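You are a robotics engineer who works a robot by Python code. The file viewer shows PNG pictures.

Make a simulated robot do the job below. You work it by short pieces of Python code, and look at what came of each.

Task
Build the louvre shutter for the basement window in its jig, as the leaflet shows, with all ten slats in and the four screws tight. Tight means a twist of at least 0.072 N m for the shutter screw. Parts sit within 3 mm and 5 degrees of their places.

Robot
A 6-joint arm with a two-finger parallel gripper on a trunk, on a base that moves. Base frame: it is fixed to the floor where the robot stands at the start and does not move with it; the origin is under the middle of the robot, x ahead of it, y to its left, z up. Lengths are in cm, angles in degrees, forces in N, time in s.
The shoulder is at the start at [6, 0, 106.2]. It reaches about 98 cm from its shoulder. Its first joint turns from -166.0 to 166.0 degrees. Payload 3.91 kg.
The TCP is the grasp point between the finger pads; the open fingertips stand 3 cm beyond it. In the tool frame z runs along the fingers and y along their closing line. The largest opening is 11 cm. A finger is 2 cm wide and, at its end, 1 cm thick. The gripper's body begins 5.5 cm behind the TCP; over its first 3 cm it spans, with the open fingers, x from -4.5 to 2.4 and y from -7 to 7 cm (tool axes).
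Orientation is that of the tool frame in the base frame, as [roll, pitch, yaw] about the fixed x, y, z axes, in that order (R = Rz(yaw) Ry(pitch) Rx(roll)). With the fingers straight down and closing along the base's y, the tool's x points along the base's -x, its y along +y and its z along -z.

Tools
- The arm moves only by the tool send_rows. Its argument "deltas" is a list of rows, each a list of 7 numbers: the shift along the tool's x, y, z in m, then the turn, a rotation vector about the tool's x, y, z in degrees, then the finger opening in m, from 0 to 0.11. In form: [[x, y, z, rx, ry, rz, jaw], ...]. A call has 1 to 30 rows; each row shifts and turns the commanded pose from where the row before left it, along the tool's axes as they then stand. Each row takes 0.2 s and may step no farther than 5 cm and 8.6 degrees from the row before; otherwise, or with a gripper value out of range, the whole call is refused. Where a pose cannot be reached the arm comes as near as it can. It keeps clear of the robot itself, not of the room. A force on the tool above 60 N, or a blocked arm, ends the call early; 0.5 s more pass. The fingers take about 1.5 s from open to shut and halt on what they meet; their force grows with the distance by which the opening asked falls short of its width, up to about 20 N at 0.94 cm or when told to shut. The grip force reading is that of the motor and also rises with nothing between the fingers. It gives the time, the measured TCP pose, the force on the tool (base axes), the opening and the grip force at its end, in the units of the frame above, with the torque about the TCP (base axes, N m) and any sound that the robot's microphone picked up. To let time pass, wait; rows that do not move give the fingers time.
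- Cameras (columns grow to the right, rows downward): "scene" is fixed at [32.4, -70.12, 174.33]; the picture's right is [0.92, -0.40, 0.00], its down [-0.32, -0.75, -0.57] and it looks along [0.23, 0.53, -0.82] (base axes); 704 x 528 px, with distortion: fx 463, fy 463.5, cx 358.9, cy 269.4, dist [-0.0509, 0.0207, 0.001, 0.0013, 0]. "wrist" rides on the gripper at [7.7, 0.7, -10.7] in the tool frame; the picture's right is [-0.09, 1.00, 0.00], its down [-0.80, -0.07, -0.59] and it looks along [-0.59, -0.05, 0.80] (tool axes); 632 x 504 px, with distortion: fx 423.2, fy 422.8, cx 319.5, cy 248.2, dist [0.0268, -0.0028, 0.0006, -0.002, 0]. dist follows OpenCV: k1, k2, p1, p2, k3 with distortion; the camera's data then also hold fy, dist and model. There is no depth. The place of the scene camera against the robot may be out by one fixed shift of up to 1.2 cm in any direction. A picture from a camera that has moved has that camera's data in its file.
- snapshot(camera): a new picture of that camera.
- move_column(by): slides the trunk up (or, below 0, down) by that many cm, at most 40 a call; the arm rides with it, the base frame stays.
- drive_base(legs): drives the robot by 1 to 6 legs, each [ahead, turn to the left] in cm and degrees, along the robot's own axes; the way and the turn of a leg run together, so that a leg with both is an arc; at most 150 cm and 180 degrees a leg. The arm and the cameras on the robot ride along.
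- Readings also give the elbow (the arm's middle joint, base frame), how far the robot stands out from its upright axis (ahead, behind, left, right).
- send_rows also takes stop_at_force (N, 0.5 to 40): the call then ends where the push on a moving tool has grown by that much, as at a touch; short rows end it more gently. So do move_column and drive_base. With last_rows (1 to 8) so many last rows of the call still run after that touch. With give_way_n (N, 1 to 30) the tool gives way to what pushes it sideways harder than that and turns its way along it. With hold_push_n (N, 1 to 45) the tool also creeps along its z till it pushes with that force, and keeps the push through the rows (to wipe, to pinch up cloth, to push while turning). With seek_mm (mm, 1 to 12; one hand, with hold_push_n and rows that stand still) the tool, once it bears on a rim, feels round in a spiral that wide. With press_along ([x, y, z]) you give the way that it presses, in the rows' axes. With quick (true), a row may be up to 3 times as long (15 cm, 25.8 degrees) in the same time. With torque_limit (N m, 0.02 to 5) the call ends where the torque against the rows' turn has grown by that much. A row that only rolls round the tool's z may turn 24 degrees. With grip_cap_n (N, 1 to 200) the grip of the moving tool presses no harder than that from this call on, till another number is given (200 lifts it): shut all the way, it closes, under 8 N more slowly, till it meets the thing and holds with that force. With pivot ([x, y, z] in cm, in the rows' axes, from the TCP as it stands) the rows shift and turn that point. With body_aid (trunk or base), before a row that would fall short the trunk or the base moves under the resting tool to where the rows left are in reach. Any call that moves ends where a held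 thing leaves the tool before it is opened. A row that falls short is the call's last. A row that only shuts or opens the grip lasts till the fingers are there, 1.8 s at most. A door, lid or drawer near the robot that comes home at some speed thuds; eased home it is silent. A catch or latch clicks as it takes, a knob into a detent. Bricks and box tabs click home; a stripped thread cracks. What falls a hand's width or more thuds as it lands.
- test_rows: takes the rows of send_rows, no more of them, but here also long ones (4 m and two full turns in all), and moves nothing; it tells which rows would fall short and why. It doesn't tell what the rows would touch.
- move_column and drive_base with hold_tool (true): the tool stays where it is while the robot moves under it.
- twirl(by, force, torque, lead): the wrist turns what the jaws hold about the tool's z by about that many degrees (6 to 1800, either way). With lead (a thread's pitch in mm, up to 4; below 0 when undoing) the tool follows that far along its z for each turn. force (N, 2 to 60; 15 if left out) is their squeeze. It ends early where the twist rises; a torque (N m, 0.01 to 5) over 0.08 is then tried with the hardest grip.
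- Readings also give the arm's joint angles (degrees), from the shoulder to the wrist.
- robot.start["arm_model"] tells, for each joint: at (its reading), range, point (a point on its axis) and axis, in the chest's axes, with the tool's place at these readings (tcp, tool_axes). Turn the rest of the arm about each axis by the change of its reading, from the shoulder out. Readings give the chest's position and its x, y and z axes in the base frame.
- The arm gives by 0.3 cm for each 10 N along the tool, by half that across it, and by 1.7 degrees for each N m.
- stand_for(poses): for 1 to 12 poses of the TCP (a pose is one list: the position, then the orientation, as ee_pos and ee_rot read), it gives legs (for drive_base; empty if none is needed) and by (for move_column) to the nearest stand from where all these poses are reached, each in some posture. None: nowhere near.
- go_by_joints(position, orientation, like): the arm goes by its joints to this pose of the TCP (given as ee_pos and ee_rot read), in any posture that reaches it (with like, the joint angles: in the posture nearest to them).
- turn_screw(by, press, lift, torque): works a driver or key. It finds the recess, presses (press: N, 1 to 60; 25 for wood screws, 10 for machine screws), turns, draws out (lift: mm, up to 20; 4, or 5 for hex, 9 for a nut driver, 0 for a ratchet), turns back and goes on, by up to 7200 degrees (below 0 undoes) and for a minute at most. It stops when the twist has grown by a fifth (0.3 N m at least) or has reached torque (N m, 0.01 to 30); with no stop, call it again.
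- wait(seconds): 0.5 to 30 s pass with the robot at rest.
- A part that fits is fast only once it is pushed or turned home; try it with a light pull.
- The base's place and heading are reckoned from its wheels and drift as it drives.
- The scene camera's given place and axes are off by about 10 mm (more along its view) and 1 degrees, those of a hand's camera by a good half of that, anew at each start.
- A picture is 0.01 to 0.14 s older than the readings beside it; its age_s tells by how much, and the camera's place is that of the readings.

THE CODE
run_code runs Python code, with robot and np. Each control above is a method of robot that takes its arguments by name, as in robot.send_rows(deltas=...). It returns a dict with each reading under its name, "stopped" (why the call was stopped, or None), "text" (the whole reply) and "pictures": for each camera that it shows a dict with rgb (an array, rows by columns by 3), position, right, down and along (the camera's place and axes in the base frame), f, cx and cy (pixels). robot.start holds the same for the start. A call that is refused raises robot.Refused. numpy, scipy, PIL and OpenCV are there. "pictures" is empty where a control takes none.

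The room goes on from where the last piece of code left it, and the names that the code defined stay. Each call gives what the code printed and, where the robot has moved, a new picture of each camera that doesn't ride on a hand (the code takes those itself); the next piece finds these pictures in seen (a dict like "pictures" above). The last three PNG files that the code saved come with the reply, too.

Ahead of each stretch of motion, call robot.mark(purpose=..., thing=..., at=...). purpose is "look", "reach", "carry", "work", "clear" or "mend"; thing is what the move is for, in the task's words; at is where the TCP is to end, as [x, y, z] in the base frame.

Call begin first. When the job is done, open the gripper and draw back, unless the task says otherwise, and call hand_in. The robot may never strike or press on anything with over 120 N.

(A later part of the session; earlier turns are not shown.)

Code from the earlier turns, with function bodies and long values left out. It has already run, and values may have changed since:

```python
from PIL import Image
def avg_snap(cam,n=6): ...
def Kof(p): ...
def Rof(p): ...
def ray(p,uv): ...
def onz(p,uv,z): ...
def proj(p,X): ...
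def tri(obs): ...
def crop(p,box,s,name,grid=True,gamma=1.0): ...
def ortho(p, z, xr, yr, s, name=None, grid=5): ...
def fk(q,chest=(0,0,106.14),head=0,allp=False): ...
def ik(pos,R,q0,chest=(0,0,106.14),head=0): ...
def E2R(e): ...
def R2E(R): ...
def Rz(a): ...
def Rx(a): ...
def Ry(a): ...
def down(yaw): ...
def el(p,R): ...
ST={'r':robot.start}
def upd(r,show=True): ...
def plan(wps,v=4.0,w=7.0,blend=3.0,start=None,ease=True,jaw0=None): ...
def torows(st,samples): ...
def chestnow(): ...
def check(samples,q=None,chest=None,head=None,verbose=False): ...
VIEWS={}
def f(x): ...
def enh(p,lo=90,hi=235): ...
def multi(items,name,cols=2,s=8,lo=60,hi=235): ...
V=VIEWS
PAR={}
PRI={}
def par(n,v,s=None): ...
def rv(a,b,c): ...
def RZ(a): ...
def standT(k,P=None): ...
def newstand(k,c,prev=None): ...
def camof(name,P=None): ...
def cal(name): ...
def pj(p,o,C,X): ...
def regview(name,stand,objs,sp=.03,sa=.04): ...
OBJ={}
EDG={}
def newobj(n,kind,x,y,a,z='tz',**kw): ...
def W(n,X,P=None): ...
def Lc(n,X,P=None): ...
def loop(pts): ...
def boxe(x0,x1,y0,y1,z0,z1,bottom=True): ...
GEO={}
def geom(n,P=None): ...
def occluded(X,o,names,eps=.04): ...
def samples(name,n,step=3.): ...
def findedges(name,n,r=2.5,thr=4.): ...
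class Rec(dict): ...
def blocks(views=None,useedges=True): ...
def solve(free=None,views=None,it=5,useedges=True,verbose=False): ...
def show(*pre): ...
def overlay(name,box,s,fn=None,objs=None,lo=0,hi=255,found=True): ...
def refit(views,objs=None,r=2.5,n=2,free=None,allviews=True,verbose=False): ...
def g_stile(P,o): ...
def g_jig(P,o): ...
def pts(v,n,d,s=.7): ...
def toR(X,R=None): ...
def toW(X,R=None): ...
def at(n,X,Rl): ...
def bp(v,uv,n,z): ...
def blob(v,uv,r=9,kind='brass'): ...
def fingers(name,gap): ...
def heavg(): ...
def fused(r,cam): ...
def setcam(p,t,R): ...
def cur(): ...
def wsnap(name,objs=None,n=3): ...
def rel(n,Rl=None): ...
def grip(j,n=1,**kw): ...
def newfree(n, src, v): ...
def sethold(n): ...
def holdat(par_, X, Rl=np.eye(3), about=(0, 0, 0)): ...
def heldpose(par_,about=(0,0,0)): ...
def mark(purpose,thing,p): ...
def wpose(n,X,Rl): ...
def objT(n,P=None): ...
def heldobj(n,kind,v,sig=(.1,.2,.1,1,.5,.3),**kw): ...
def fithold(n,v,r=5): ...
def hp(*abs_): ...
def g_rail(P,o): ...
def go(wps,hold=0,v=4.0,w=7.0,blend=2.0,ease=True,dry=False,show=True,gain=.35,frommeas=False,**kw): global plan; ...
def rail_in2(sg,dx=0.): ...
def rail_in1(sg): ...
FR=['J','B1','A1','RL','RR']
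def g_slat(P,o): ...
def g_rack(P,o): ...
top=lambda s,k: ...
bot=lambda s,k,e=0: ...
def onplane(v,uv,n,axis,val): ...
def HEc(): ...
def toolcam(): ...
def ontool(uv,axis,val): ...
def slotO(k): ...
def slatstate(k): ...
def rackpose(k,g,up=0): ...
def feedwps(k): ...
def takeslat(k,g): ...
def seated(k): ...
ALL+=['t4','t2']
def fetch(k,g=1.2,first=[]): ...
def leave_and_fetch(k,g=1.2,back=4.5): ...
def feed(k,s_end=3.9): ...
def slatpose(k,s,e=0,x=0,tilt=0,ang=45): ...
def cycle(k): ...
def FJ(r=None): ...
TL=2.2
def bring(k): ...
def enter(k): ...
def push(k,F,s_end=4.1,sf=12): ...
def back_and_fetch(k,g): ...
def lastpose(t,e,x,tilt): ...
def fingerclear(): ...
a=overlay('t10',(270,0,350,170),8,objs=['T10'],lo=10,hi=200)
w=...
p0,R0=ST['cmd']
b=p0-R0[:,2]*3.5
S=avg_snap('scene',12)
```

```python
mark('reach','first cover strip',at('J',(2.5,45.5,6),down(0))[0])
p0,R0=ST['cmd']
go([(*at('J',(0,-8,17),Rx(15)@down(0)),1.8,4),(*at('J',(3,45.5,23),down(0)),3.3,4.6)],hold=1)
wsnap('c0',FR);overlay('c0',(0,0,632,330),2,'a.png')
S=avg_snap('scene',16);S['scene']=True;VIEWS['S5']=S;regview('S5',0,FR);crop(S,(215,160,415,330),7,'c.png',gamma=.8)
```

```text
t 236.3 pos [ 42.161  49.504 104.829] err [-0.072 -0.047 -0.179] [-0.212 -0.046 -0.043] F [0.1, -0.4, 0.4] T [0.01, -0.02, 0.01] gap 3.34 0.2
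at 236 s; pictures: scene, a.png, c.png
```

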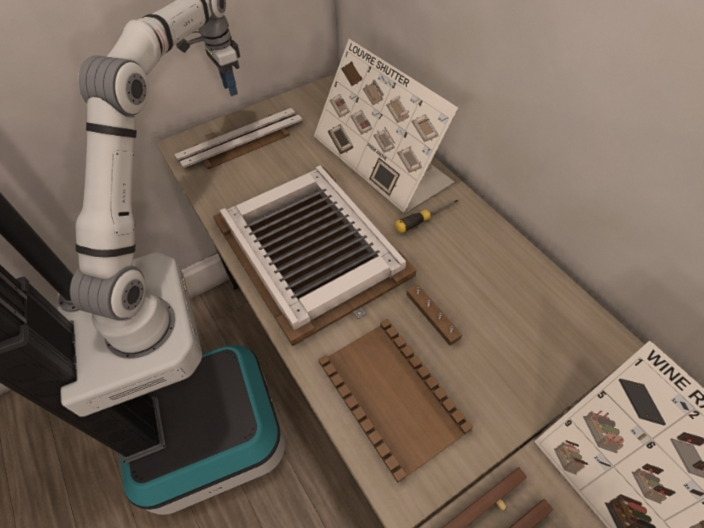

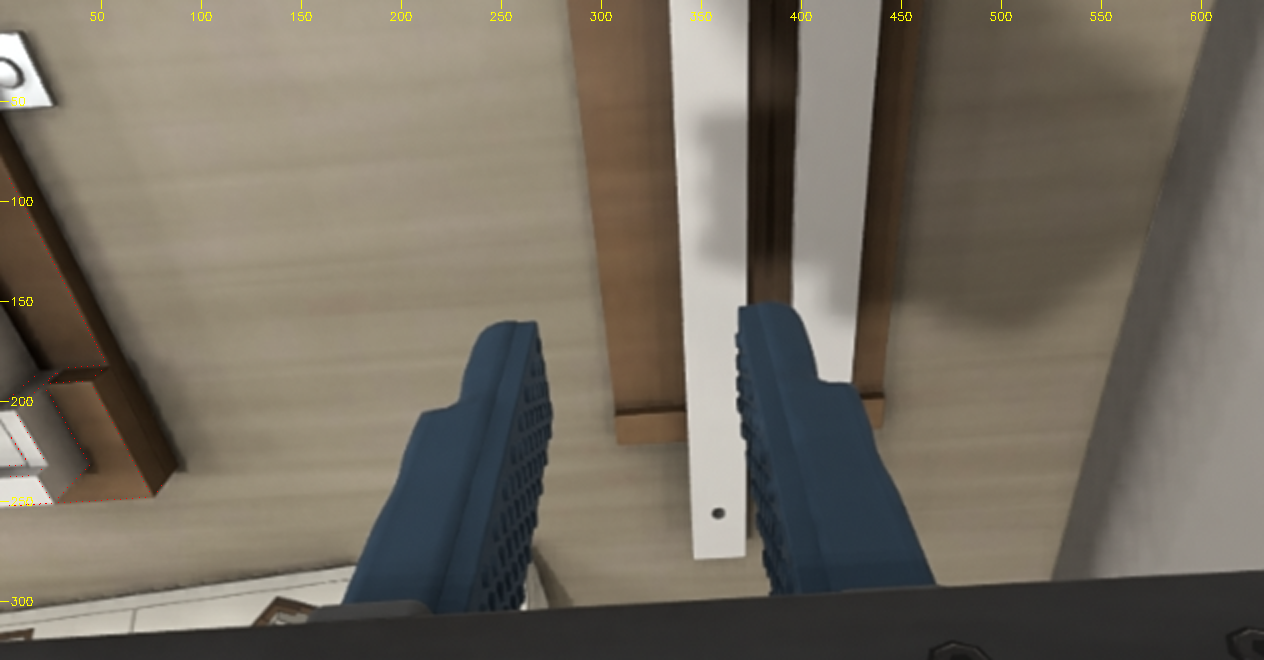

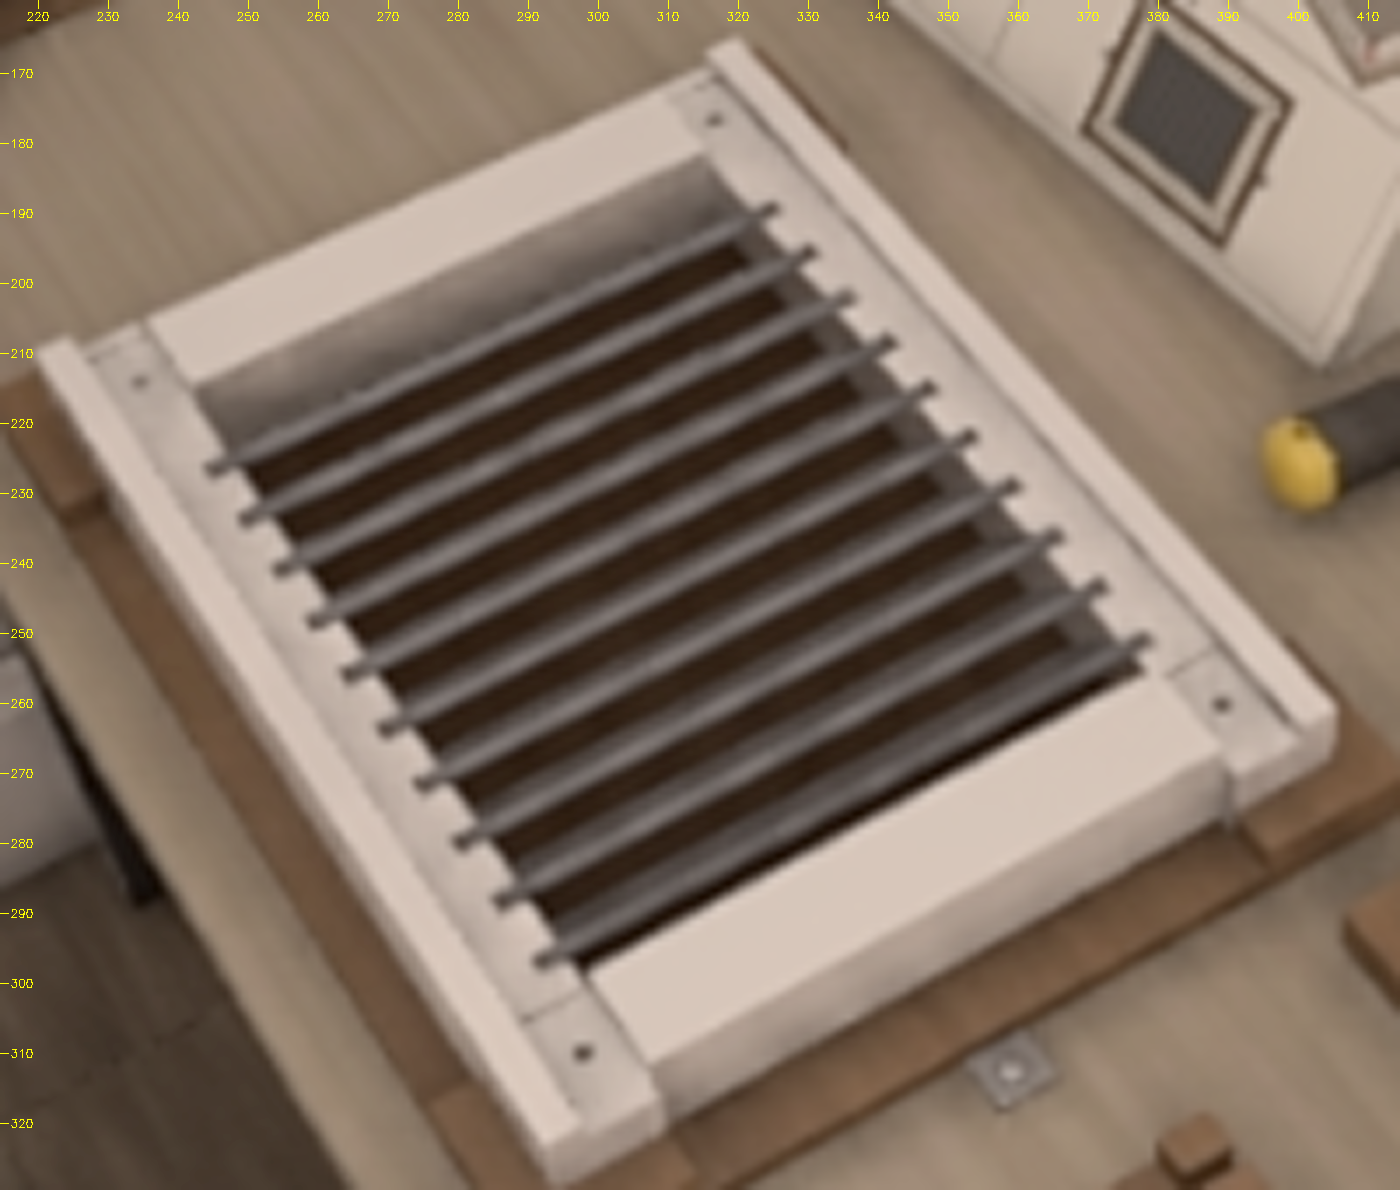

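```python
for n,v,s in [('L',20,.1),('W',1.28,.2),('H',.8,.1),('I',17.2,.05),('z',1.5,1),('o',0,.1)]: par('c_'+n,v,s)
def g_cov(P,o):
    b=(-P['c_L'],P['c_L'],-P['c_W'],P['c_W'],0,P['c_H']);return boxe(*b),[b]
GEO['cov']=g_cov
newobj('C1','cov',2.6,46.5,0,z='c_z',parent='J');newobj('C2','cov',2.6,51,0,z='c_z',parent='J')
hf='(c_I,c_o,c_H)';hn='(-c_I,c_o,c_H)'
pts('c0','C1',{hf:blob('c0',(359,256),6,'dark')},.3);pts('c0','C1',{'(c_L,-c_W,c_H)':(347,279),'(c_L,c_W,c_H)':(372.5,278)},1)
pts('r1','C1',{hf:blob('r1',(545,278),7,'dark')},.3);pts('r1','C2',{hf:blob('r1',(604,273),7,'dark')},.3)
pts('t1','C1',{hf:(511,193)},1);pts('t1','C2',{hf:(527,179)},1);pts('t2','C1',{hf:(538.3,212)},1);pts('t2','C2',{hf:(555,195)},1)
pts('S1','C1',{hn:blob('S1',(189.5,160),2,'dark'),hf:blob('S1',(292,119),2,'dark')},.4);pts('S1','C2',{hn:blob('S1',(184.3,152.3),2,'dark'),hf:blob('S1',(285,112),2,'dark')},.4)
for n,s1,s2,uv in [('RL',-1,0,(234.5,214)),('RL',1,0,(316.5,176.5)),('RR',-1,0,(298,310)),('RR',1,0,(389,260.3))]:
    pts('S5',n,{'(%d*r_I,0,r_T1)'%s1:blob('S5',uv,3,'dark')},.3)
solve(free=['c','C1','C2'],it=5);show('c','C1','C2')
for v in ('c0','r1','t1','t2','r4'): V[v]['objs']=V[v]['objs']+['C1','C2']
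ALL+=['c0','r4']
refit(['c0','r1','t1','t2'],objs=['C1','C2'],n=1,r=3,free=['c','C1','C2']);refit(['c0'],n=1);refit(['c0','r1','t1','t2','r4'],objs=['C1','C2'],n=2,r=2,verbose=False);show('c','C1','C2','c0','RL','RR','he','tz')
a=overlay('c0',(320,190,450,290),6,objs=['C1','C2']);b=overlay('t2',(500,150,580,250),6,objs=['C1','C2']);c_=overlay('r1',(510,190,632,290),6,objs=['C1','C2'])
Image.fromarray(np.hstack([a,b,c_])).save('a.png')
```

```text
c_L=20.009(0.07) c_W=1.255(0.07) c_H=0.795(0.10) c_I=17.196(0.03) c_z=0.956(0.11) c_o=-0.043(0.06)
C1_x=3.236(0.04) C1_y=47.748(0.12) C1_a=-0.681(0.31)
C2_x=3.012(0.05) C2_y=52.259(0.12) C2_a=-0.695(0.32)
c_L=19.983(0.04) c_W=1.267(0.00) c_H=0.740(0.01) c_I=17.196(0.03) c_z=1.028(0.03) c_o=-0.010(0.02)
C1_x=3.195(0.04) C1_y=47.684(0.03) C1_a=-0.634(0.04)
C2_x=2.994(0.05) C2_y=52.012(0.03) C2_a=-0.029(0.06)
c0_x=-0.018(0.03) c0_y=-0.026(0.03) c0_z=0.026(0.03) c0_a=-0.028(0.03) c0_b=0.045(0.03) c0_c=0.031(0.03)
RL_x=0.072(0.02) RL_y=17.203(0.02) RL_a=0.005(0.06) RL_z=0.021(0.01)
RR_x=0.078(0.02) RR_y=-17.208(0.01) RR_a=-0.036(0.06) RR_z=0.010(0.02)
he_x=-0.006(0.02) he_y=0.430(0.03) he_z=0.481(0.04) he_a=-0.116(0.02) he_b=-0.027(0.02) he_c=-0.398(0.02)
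tz=82.005(0.05)
at 236 s; pictures: a.png
```

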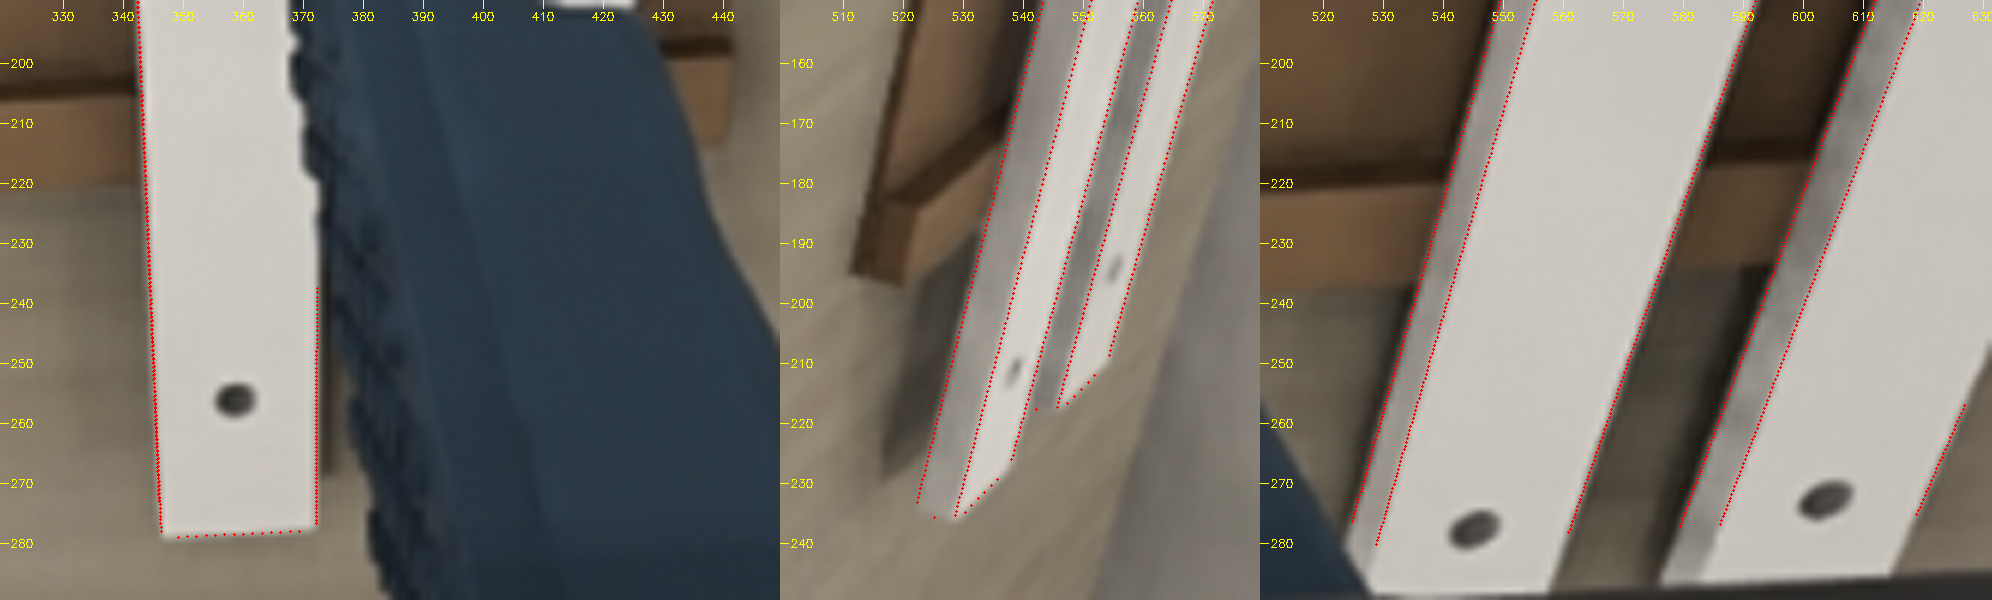

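```python
CH=.78
def covtop(): return PAR['c_H']
def reach_cov(n,first=[]):
    p,R=at(n,(0,0,covtop()-.45+3),down(0));mark('reach','cover strip',p)
    go(first+[(p+[0,0,2.5],R,3.3,3.5),(p,R,3.3,1.0)],hold=2,gain=.6)
    v='g'+n;wsnap(v,[c for c in ('C1','C2') if c>=n]);refit([v],r=5,n=2,free=[v],allviews=False);refit([v],r=2,n=1,free=[v,n],allviews=True);show(v,n)
    o,C=camof(v);t=o-C@HEc()[1].T@HEc()[0];x=Lc(n,t)
    print('  tcp in strip',x,rel(n,down(0)),'overlap %.2f'%(covtop()+3-x[2]));return x
x1=reach_cov('C1');overlay('gC1',(0,0,632,330),2,'a.png')
```

```text
t 238.8 pos [41.979 51.826 86.293] err [-0.077  0.082 -0.017] [-0.218  0.103  0.124] F [0.4, -0.5, -0.6] T [0.01, -0.03, -0.02] gap 3.34 0.2  mean force: [0.12, 0.52, -0.16]
gC1_x=0.022(0.04) gC1_y=-0.084(0.01) gC1_z=-0.029(0.01) gC1_a=-0.011(0.04) gC1_b=-0.005(0.04) gC1_c=0.019(0.03)
C1_x=3.195(0.01) C1_y=47.682(0.00) C1_a=-0.627(0.02)
  tcp in strip [-0.053  0.009  3.245] (array([-0.062,  0.095,  3.273]), array([-0.197,  0.138,  0.117])) overlap 0.50
at 239 s; pictures: scene, a.png
```

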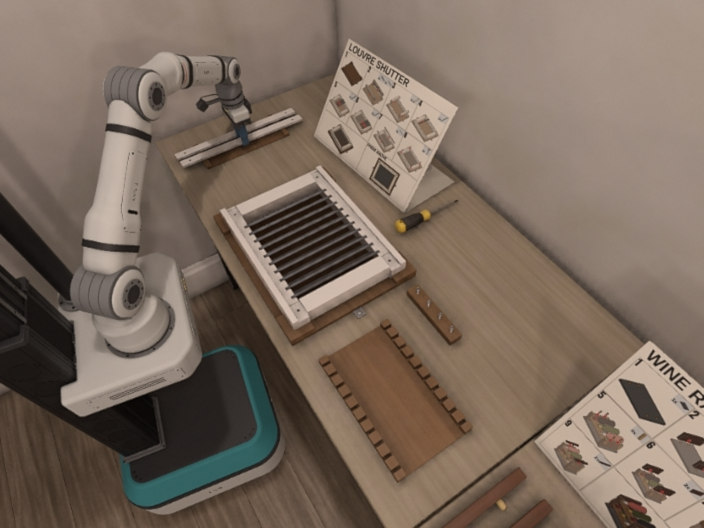

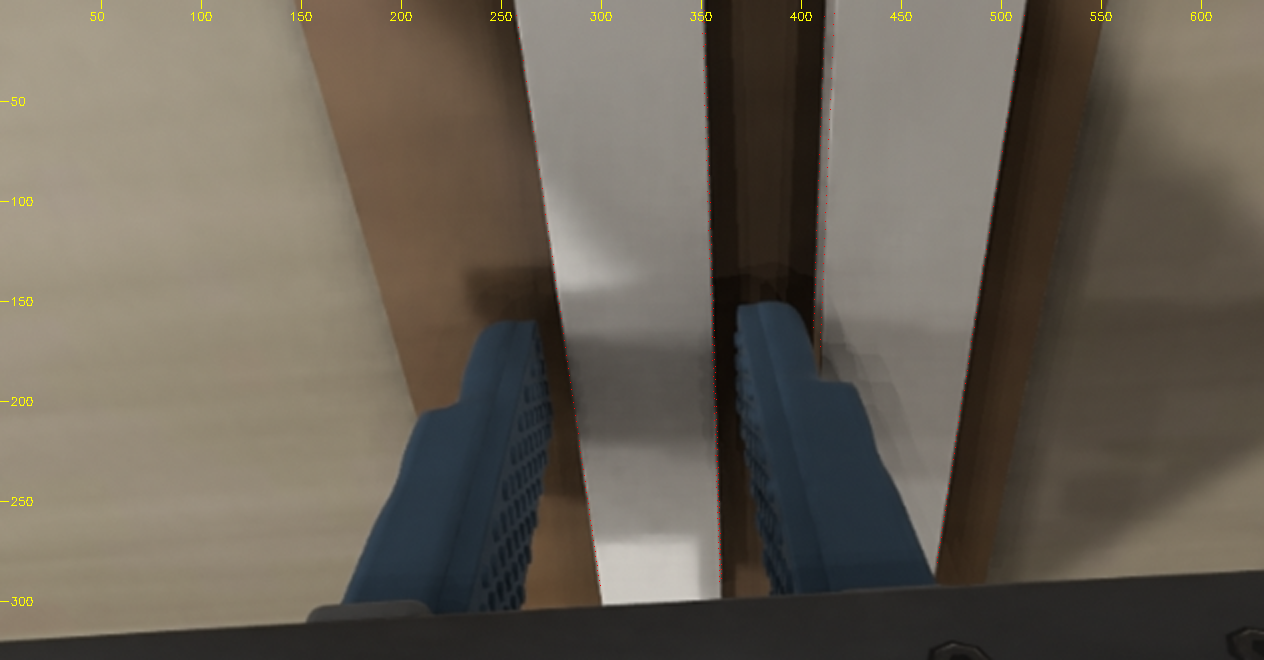

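```python
def take_cov(n,x1):
    r1=rel(n,down(0));grip(0);r2=rel(n,down(0));print(r2)
    ST['hold']=(np.array([(x1[0]+r2[0][0])/2,0,x1[2]]),Ry((r1[1][1]+r2[1][1])/2)@down(0))
take_cov('C1',x1)
CW=PAR['c_W'];ZL=PAR['j_H0']+PAR['s_H1']
def covpose(sg,xin,z,roll,y=0.):
    # sg=+1 far side, -1 near side; xin = |x| of the inner bottom edge, z above the ledge
    return holdat('J',(sg*xin,y,ZL+z),Ry(-sg*roll)@Rz(-90),about=(0,-sg*CW,0))
def covstate(sg):
    print('  inner edge ends',[(heldpose('J',(e*17.2,-sg*CW,0))[0]-[0,0,ZL]).round(2) for e in (1,-1)])
mark('carry','cover strip',covpose(1,11.05,0,0)[0])
p0,R0=ST['cmd']
wps=[(p0+[0,0,7.5],R0,0,2.5),(*holdat('J',(3,24,10),Rz(-60)),0,4),(*covpose(1,11.3,4,12),0,4),(*covpose(1,11.35,1.6,12),0,1.5)]
s=go(wps,dry=True);t,R=ST['hold']
print(np.array([np.r_[Lc('J',toW(P+Rr@R.T@(np.array([20,0,0])-t))),Lc('J',toW(P+Rr@R.T@(np.array([-20,0,0])-t)))] for P,Rr,j in s]).round(1))
```

```text
pos [41.99, 51.86, 86.25] rot [-179.8, -0.2, -170.3] F [-0.9, 0.3, 0.1] T [0.0, 0.0, 0.02] gap 2.45 gf 20.4 stop None
   > mean force: [-0.23, 0.1, 0.07]
   > joints allow a turn about the tool's z of: [130.0, -210.0]
(array([-0.054,  0.094,  3.252]), array([-0.197,  0.137,  0.116]))
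rows 22 ik worst 0.00 qmin [-53.  20.   0.  72.  -0.  41.  43.] qmax [ -6.  44.   0. 103.   1.  68.  85.] maxstep [4. 3. 0. 4. 0. 3. 5.]
every row is in reach
[[ 23.2  47.5   1.7 -16.8  47.9   1.7]
 [ 23.2  47.5   3.5 -16.8  47.9   3.4]
 [ 23.2  47.5   5.9 -16.8  47.9   5.9]
 [ 23.2  46.4   7.8 -16.8  47.9   7.8]
 [ 23.1  42.9   8.7 -16.7  47.6   8.7]
 [ 22.6  37.8   8.9 -16.3  47.2   8.9]
 [ 21.9  32.8   9.1 -15.6  46.8   9. ]
 [ 20.9  27.9   9.2 -14.7  46.2   9.2]
 [ 19.7  23.1   9.4 -13.5  45.5   9.4]
 [ 18.2  18.5   9.6 -12.   44.7   9.5]
 [ 16.5  14.1   9.7 -10.4  43.7   9.7]
 [ 14.6   9.8   9.9  -8.5  42.4   9.9]
 [ 13.4   5.6  10.   -6.3  40.5   9.8]
 [ 13.    1.4   9.9  -3.5  37.8   9.6]
 [ 13.   -2.9   9.8  -0.6  34.7   9.3]
 [ 13.   -7.    9.7   2.4  31.6   9.1]
 [ 12.9 -11.    9.5   5.4  28.3   9. ]
 [ 12.7 -15.    9.3   8.5  24.8   8.9]
 [ 12.6 -18.3   8.8  11.1  21.7   8.7]
 [ 12.6 -19.9   7.8  12.4  20.1   7.8]
 [ 12.6 -20.    6.8  12.6  20.    6.8]
 [ 12.6 -20.    6.4  12.6  20.    6.4]]
at 240 s; pictures: scene
```

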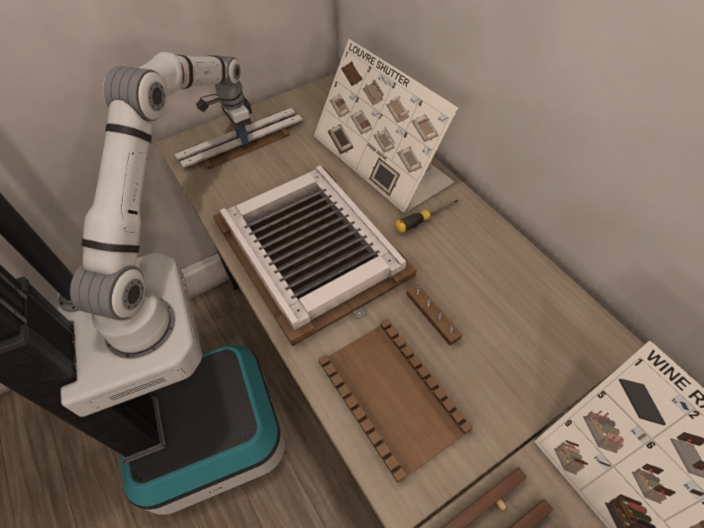

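```python
go(wps,hold=1,gain=.5);covstate(1)
for k in range(10): seated(k);OBJ['L%d'%k]['nofit']=True
LS=['L%d'%k for k in range(10)]
wsnap('c1',FR+LS);heldobj('Ch','cov','c1',sig=(.01,.1,.2,3,2,.5));fithold('Ch','c1',5)
overlay('c1',(0,0,632,330),2,'a.png',objs=FR+['Ch'])
```

```text
t 244.3 pos [59.362  6.374 91.531] err [ 0.256 -0.049 -0.085] [-0.049 -0.319  0.063] F [-1.0, 0.0, 0.1] T [0.0, 0.04, -0.01] gap 2.41 20.0 
  inner edge ends [array([ 11.63, -17.3 ,   1.54]), array([11.59, 17.1 ,  1.48])]
Ch_x=0.000(0.01) Ch_y=-0.154(0.02) Ch_z=-0.124(0.03) Ch_rx=2.564(0.44) Ch_ry=1.084(0.49) Ch_a=-0.258(0.05)
at 244 s; pictures: scene, a.png
```

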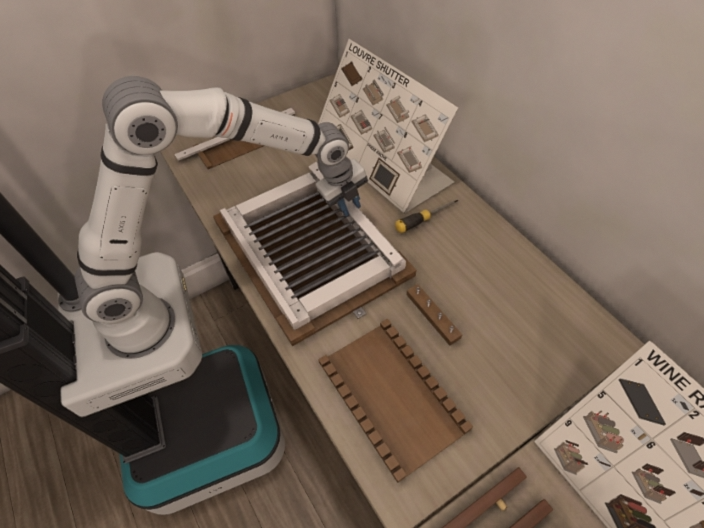

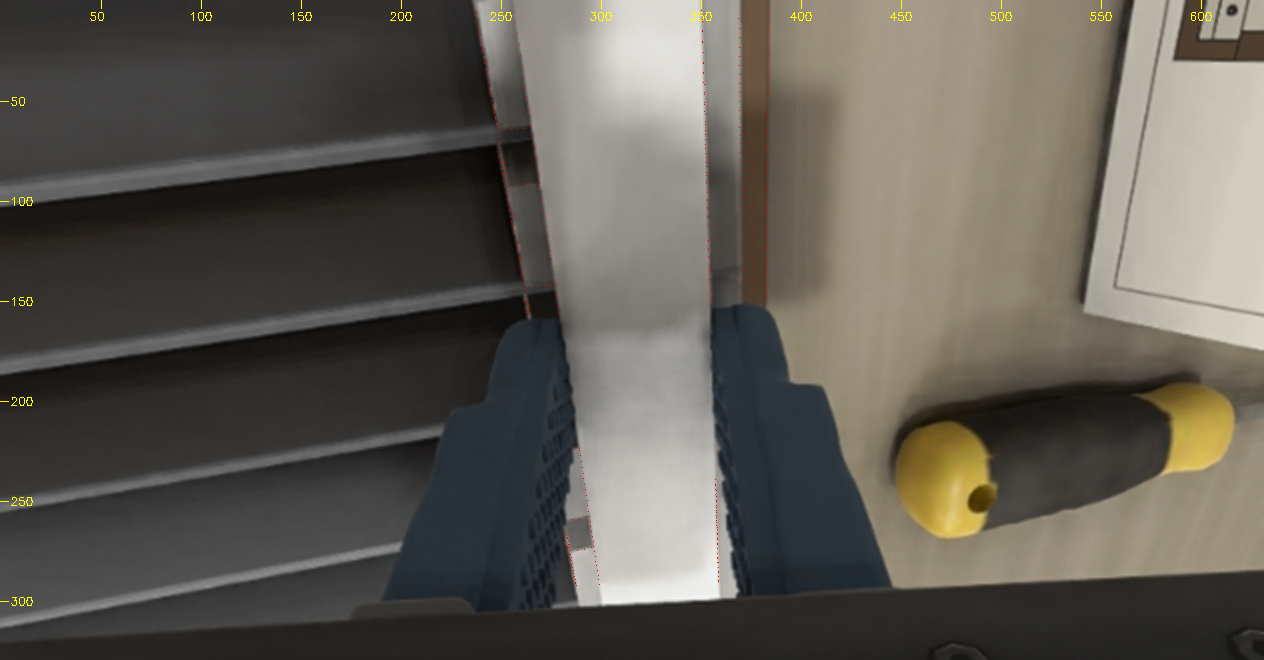

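```python
def edge_at(p,v,u0,r=6):
    g=p['rgb'].astype(float).mean(2)[v-3:v+4].mean(0);u0=int(round(u0));d=np.abs(g[u0-r+1:u0+r+1]-g[u0-r-1:u0+r-1]);j=d.argmax()
    if 0<j<len(d)-1: j=j+.5*(d[j-1]-d[j+1])/(d[j-1]-2*d[j]+d[j+1])
    return u0-r+j,d.max()
for v,(a,b) in {10:(259,351),60:(266,352),120:(274,354),235:(290,358),265:(294,359),290:(298,359)}.items():
    e=[edge_at(V[k],v,u,4) for k in('gC1','c1') for u in (a,b)]
    print(v,np.round([x[0] for x in e],1),np.round([x[1] for x in e]),'ratio %.3f'%((e[3][0]-e[2][0])/(e[1][0]-e[0][0])))
a=crop(enh(V['c1'],40,230),(230,0,390,310),4,'tmp.jpg');b=crop(enh(V['gC1'],20,230),(230,0,390,310),4,'tmp.jpg');Image.fromarray(np.hstack([a,b])).save('a.png')
```

```text
10 [258.  351.6 257.3 350.1] [118.  85.  24.  63.] ratio 0.992
60 [265.5 353.  265.  352.1] [80. 96. 78. 81.] ratio 0.995
120 [274.4 354.8 273.8 354.1] [92. 78. 64. 55.] ratio 0.999
235 [291.  358.4 290.9 360.1] [90. 75. 31. 66.] ratio 1.027
265 [295.2 359.3 295.1 357.9] [71. 89. 85. 50.] ratio 0.979
290 [299.  359.9 299.2 358.9] [122.  99.  20.  60.] ratio 0.979
at 244 s; pictures: a.png
```

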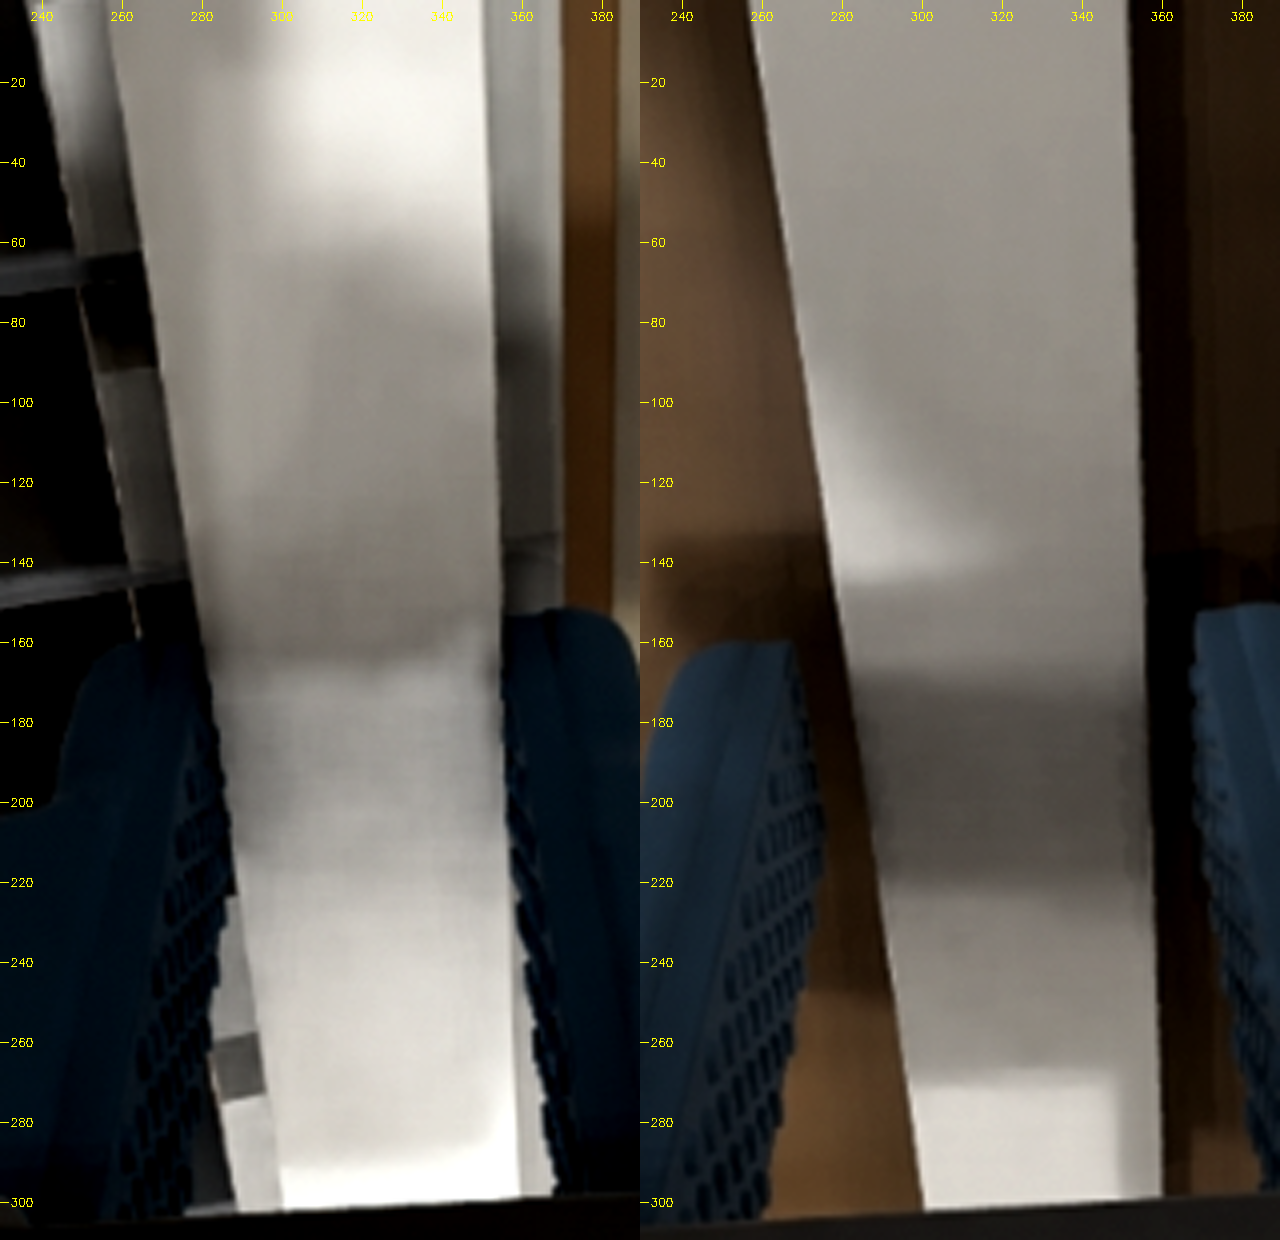

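```python
def cov_in(sg,xr,y=0.):
    w=[(*covpose(sg,xr+.32,.4,12,y),0,.6),(*covpose(sg,xr-.05,.4,12,y),0,.2),(*covpose(sg,xr-.05,.5,0,y),0,.5)]
    go(w,w=2.4,blend=1,hold=2,stop_at_force=8,gain=.3);covstate(sg);FJ()
cov_in(1,10.99)
wsnap('c2',FR+LS);heldobj('Ch2','cov','c2');OBJ['Ch2']['nofit']=True
refit(['c2'],r=4,n=2,free=['c2'],allviews=False);show('c2');overlay('c2',(0,0,632,330),2,'a.png',objs=FR+['Ch2'])
```

```text
t 246.9 pos [59.233  6.37  90.387] err [-0.16  -0.105  0.064] [ 0.026 -0.198  0.061] F [0.4, -0.6, 1.7] T [-0.02, -0.05, -0.04] gap 2.41 20.3  mean force: [0.37, 0.38, 1.36]
  inner edge ends [array([ 10.79, -17.28,   0.56]), array([10.76, 17.12,  0.56])]
  F x 0.4 a -0.7 n 1.2 | T x -0.03 a -0.00 n -0.06
c2_x=0.103(0.01) c2_y=0.018(0.04) c2_z=-0.071(0.04) c2_a=0.004(0.04) c2_b=-0.002(0.04) c2_c=0.025(0.04)
at 247 s; pictures: scene, a.png
```

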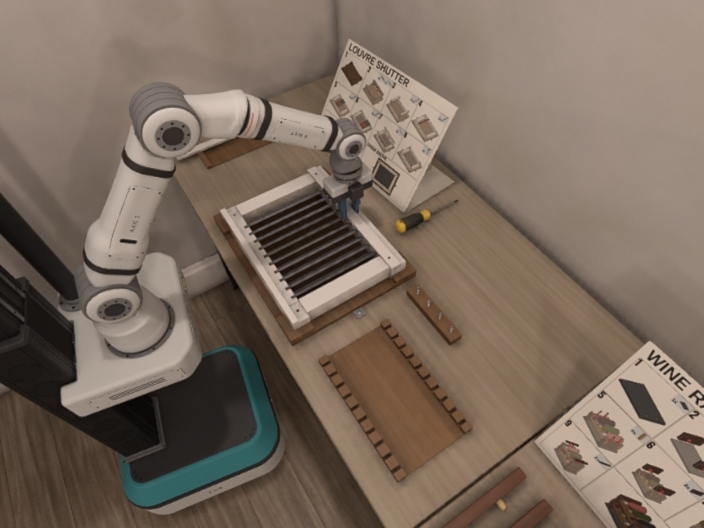

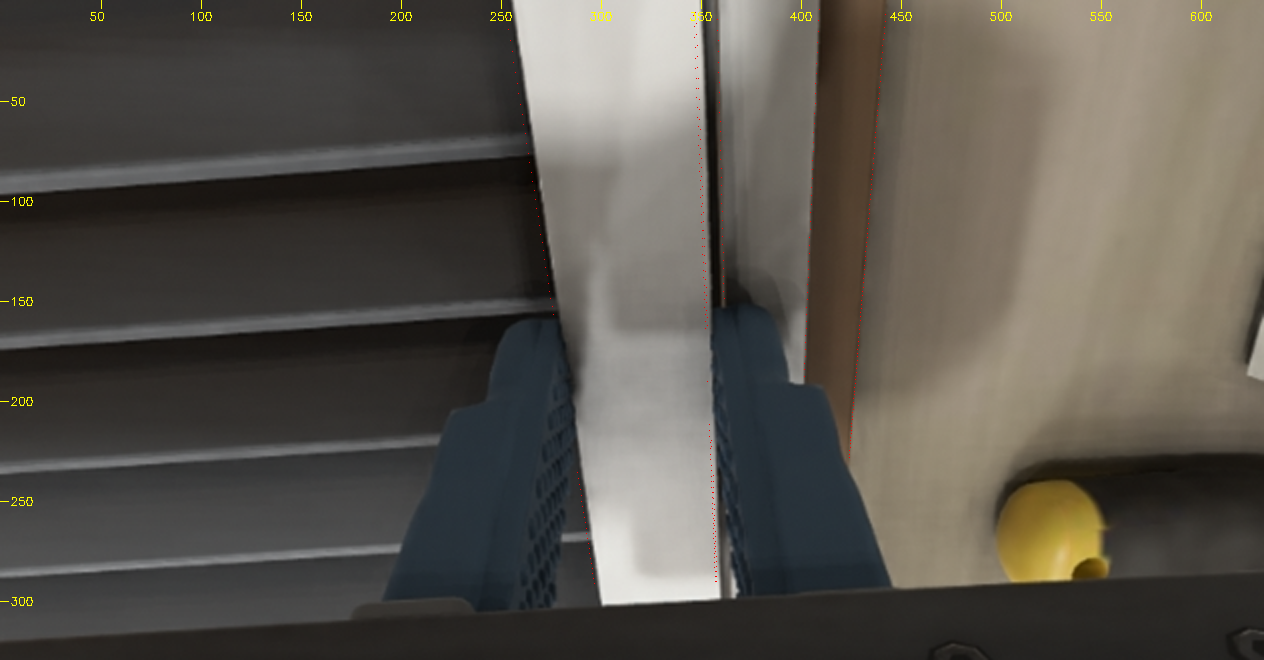

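```python
def vistcp(v):
    o,C=camof(v);R=C@HEc()[1].T;return o-R@HEc()[0],R
def heldvis(v,about):
    t,R=vistcp(v);th,Rh=ST['hold'];return Lc('J',t+R@Rh.T@(np.array(about,float)-th))
refit(['c1'],objs=FR,r=3,n=2,free=['c1'],allviews=False);show('c1');print('c1 held',heldvis('c1',(0,0,0)))
# slat top-edge line seen in both pictures
def lineobs(v,u,v0,r=12):
    g=V[v]['rgb'].astype(float).mean(2)[:,u-6:u+7].mean(1);d=g[v0-r+1:v0+r+1]-g[v0-r-1:v0+r-1];j=d.argmin()
    return v0-r+j+.5*(d[j-1]-d[j+1])/(d[j-1]-2*d[j]+d[j+1])
for v,l in {'c1':[(220,75),(220,152),(150,230)],'c2':[(220,80),(220,158),(150,226)]}.items():
    print(v,[onplane(v,[(u,lineobs(v,u,v0))],'J',2,ZL-.15)[0].round(2) for u,v0 in l])
print('c2 held',heldvis('c2',(0,0,0)),heldvis('c2',(0,-CW,0)))
```

```text
c1_x=0.002(0.01) c1_y=-0.031(0.01) c1_z=-0.037(0.01) c1_a=-0.022(0.04) c1_b=0.006(0.04) c1_c=0.019(0.04)
c1 held [12.846 -0.135  6.333]
c1 [array([10.02,  3.43,  4.44]), array([9.41, 0.69, 4.44]), array([ 6.  , -2.04,  4.44])]
c2 [array([9.11, 3.48, 4.44]), array([8.49, 0.75, 4.44]), array([ 4.99, -1.97,  4.44])]
c2 held [12.151 -0.075  5.078] [10.884 -0.077  5.074]
at 247 s; pictures: none, as the robot has not moved
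```

```python
def nudge(d,hold=2,**kw):
    p0,R0=ST['cmd'];RJ=toR((0,0,0),objT('J')[0])[1]
    return go([(p0+RJ@np.array(d,float),R0,None,.15)],ease=False,hold=hold,gain=0,**kw)
nudge([.2,.13,.04]);covstate(1);FJ()
wsnap('c3',FR+LS);heldobj('Ch3','cov','c3');OBJ['Ch3']['nofit']=True
refit(['c3'],r=4,n=2,free=['c3'],allviews=False);show('c3');overlay('c3',(0,0,632,330),2,'a.png',objs=FR+['Ch3'])
print([onplane('c3',[(u,lineobs('c3',u,v0))],'J',2,ZL-.15)[0].round(2) for u,v0 in [(220,82),(220,160),(150,228)]],heldvis('c3',(0,0,0)))
```

```text
t 247.8 pos [59.446  6.606 90.402] err [-0.074 -0.001  0.019] [ 0.084 -0.099  0.032] F [-0.1, 0.4, 0.8] T [-0.04, 0.02, -0.03] gap 2.41 20.4  mean force: [-0.24, -0.31, 1.25]
  inner edge ends [array([ 11.04, -17.08,   0.56]), array([11.01, 17.32,  0.59])]
  F x -0.3 a -1.1 n 0.7 | T x -0.04 a 0.04 n -0.00
c3_x=0.018(0.01) c3_y=0.003(0.04) c3_z=-0.233(0.04) c3_a=0.010(0.04) c3_b=0.023(0.04) c3_c=0.026(0.04)
[array([9.26, 3.56, 4.44]), array([8.65, 0.86, 4.44]), array([ 5.17, -1.84,  4.44])] [12.308  0.126  4.93 ]
at 248 s; pictures: scene, a.png
```

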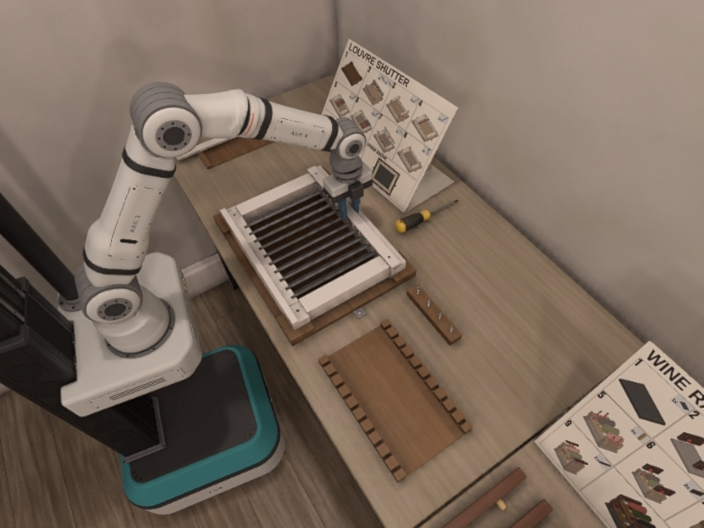

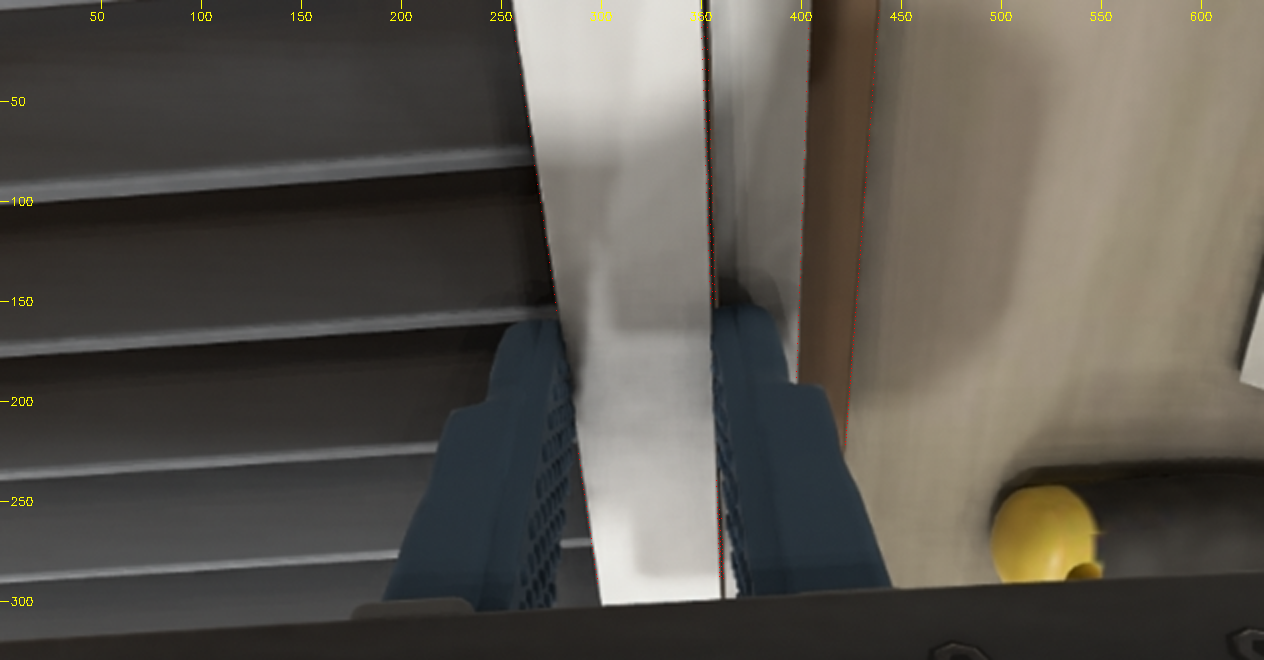

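```python
for k in list(EDG):
    if k[0] in('c2','c3'): EDG.pop(k)
p0,R0=ST['cmd'];p1,R1=at('J',(11,-1,23),down(-90))
p1,R1=at('J',(9,20,21),down(-50))
mark('clear','cover strip',p1)
grip(3.3)
go([(p0+[0,0,4],R0,3.3,2.5),(p1,R1,3.3)],hold=1)
newobj('CF','cov',12.34,0,-90,z=lambda P:P['j_H0']+P['s_H1']+P['CF_z'],parent='J');par('CF_z',0,.1)
wsnap('c4',FR+LS+['CF']);overlay('c4',(0,0,632,330),2,'a.png',objs=FR+['CF'])
S=avg_snap('scene',16);crop(S,(295,155,415,290),9,'c.png',gamma=.9)
```

```text
pos [59.48, 6.63, 90.33] rot [179.9, -0.1, 100.3] F [-0.4, -1.0, 0.3] T [-0.02, 0.03, 0.02] gap 3.36 gf 0.1 stop None
   > mean force: [-0.67, -0.25, 1.4]
   > joints allow a turn about the tool's z of: [80.0, -250.0]
t 251.0 pos [ 52.651  25.624 103.036] err [-0.039  0.09   0.043] [-0.133  0.122 -0.185] F [-0.6, 0.2, 0.7] T [-0.03, 0.02, -0.01] gap 3.36 0.0
at 251 s; pictures: scene, a.png, c.png
```

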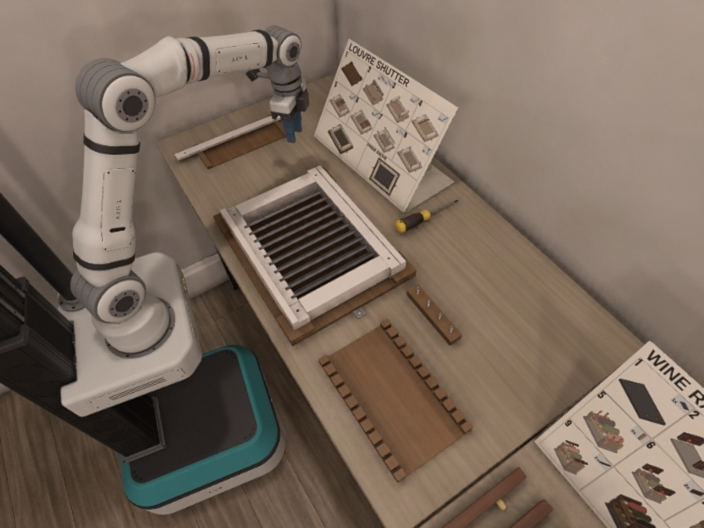

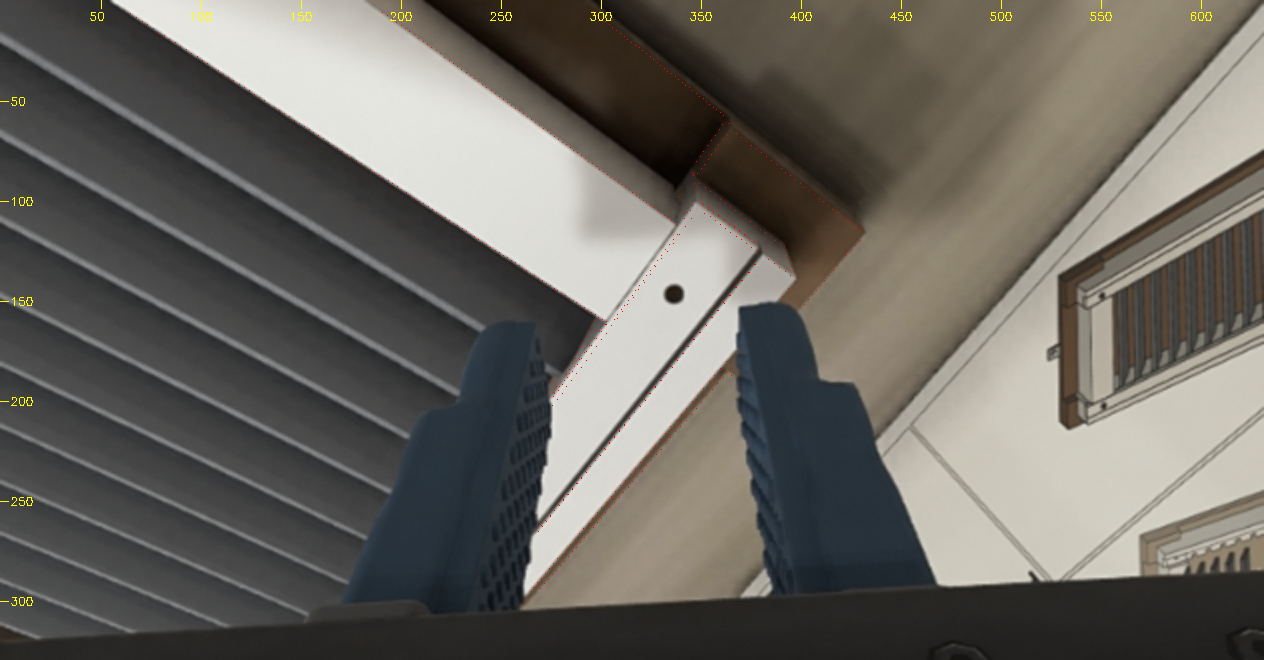

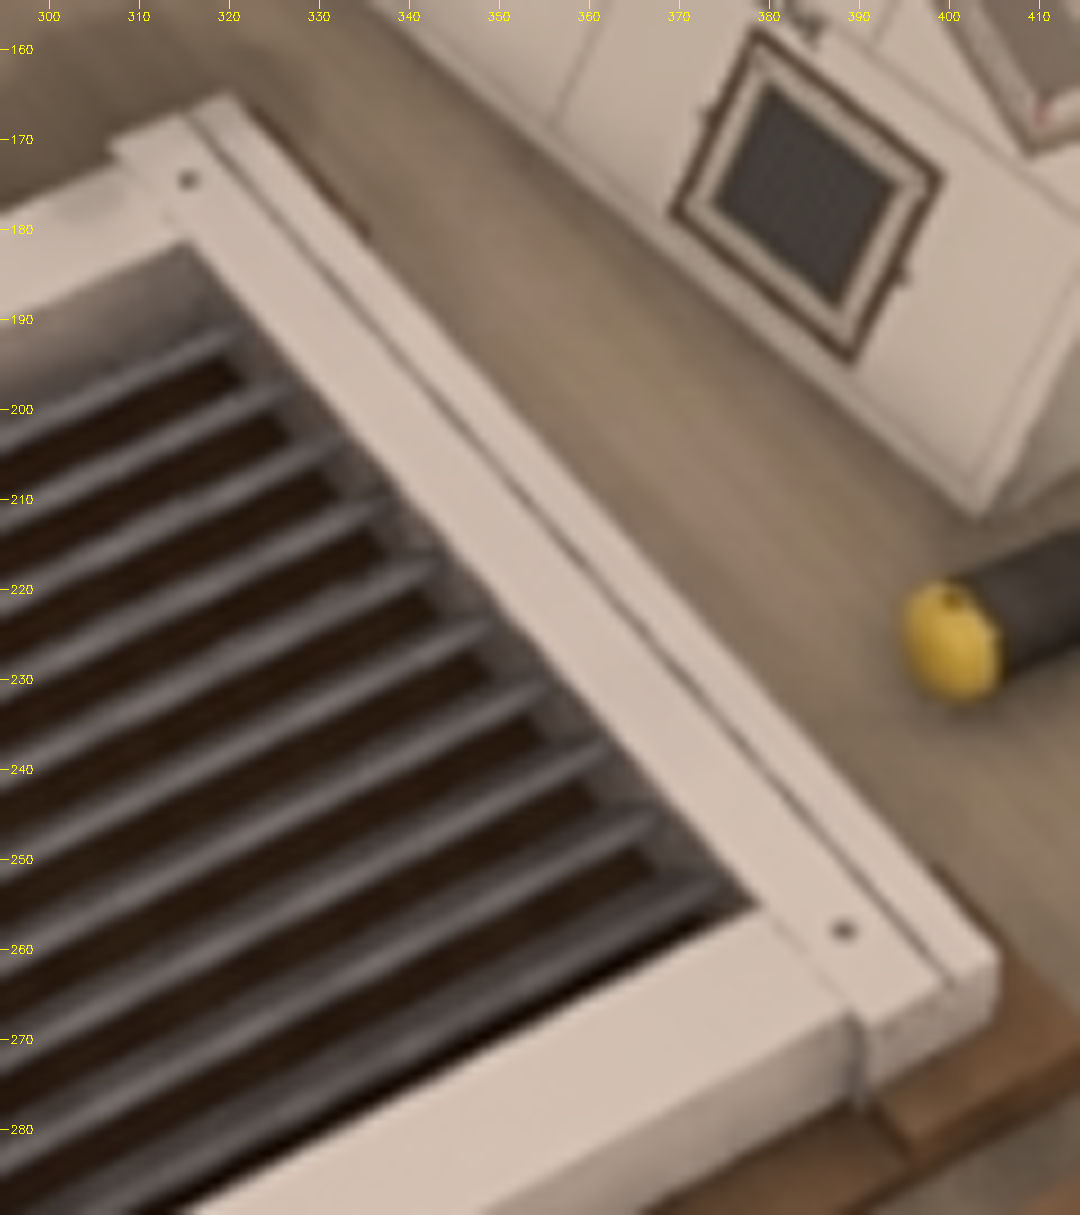

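```python
PRI['CF_z']=(0,.02)
refit(['c4'],objs=['J','B1'],r=3,n=2,free=['c4'],allviews=False);show('c4')
hu=blob('c4',(337,147),8,'dark');print(hu,onplane('c4',[hu],'J',2,ZL+.78),'insert',Lc('J',W('B1',(PAR['s_Ix'],PAR['s_Iy'],0))))
print('corners',onplane('c4',[(347.5,100),(379.5,123.5),(397.5,137.5)],'J',2,ZL+.79))
overlay('c4',(290,75,420,185),10,'a.png',objs=['B1','RL'],lo=40)
```

```text
c4_x=0.009(0.02) c4_y=-0.018(0.02) c4_z=0.026(0.03) c4_a=-0.034(0.04) c4_b=-0.012(0.04) c4_c=0.015(0.03)
(np.float64(336.58727753697883), np.float64(146.64438207131235)) [[12.118 17.273  5.366]] insert [12.356 17.222  1.183]
corners [[10.867 20.089  5.376]
 [13.412 20.093  5.376]
 [14.956 20.055  5.376]]
at 251 s; pictures: a.png
```

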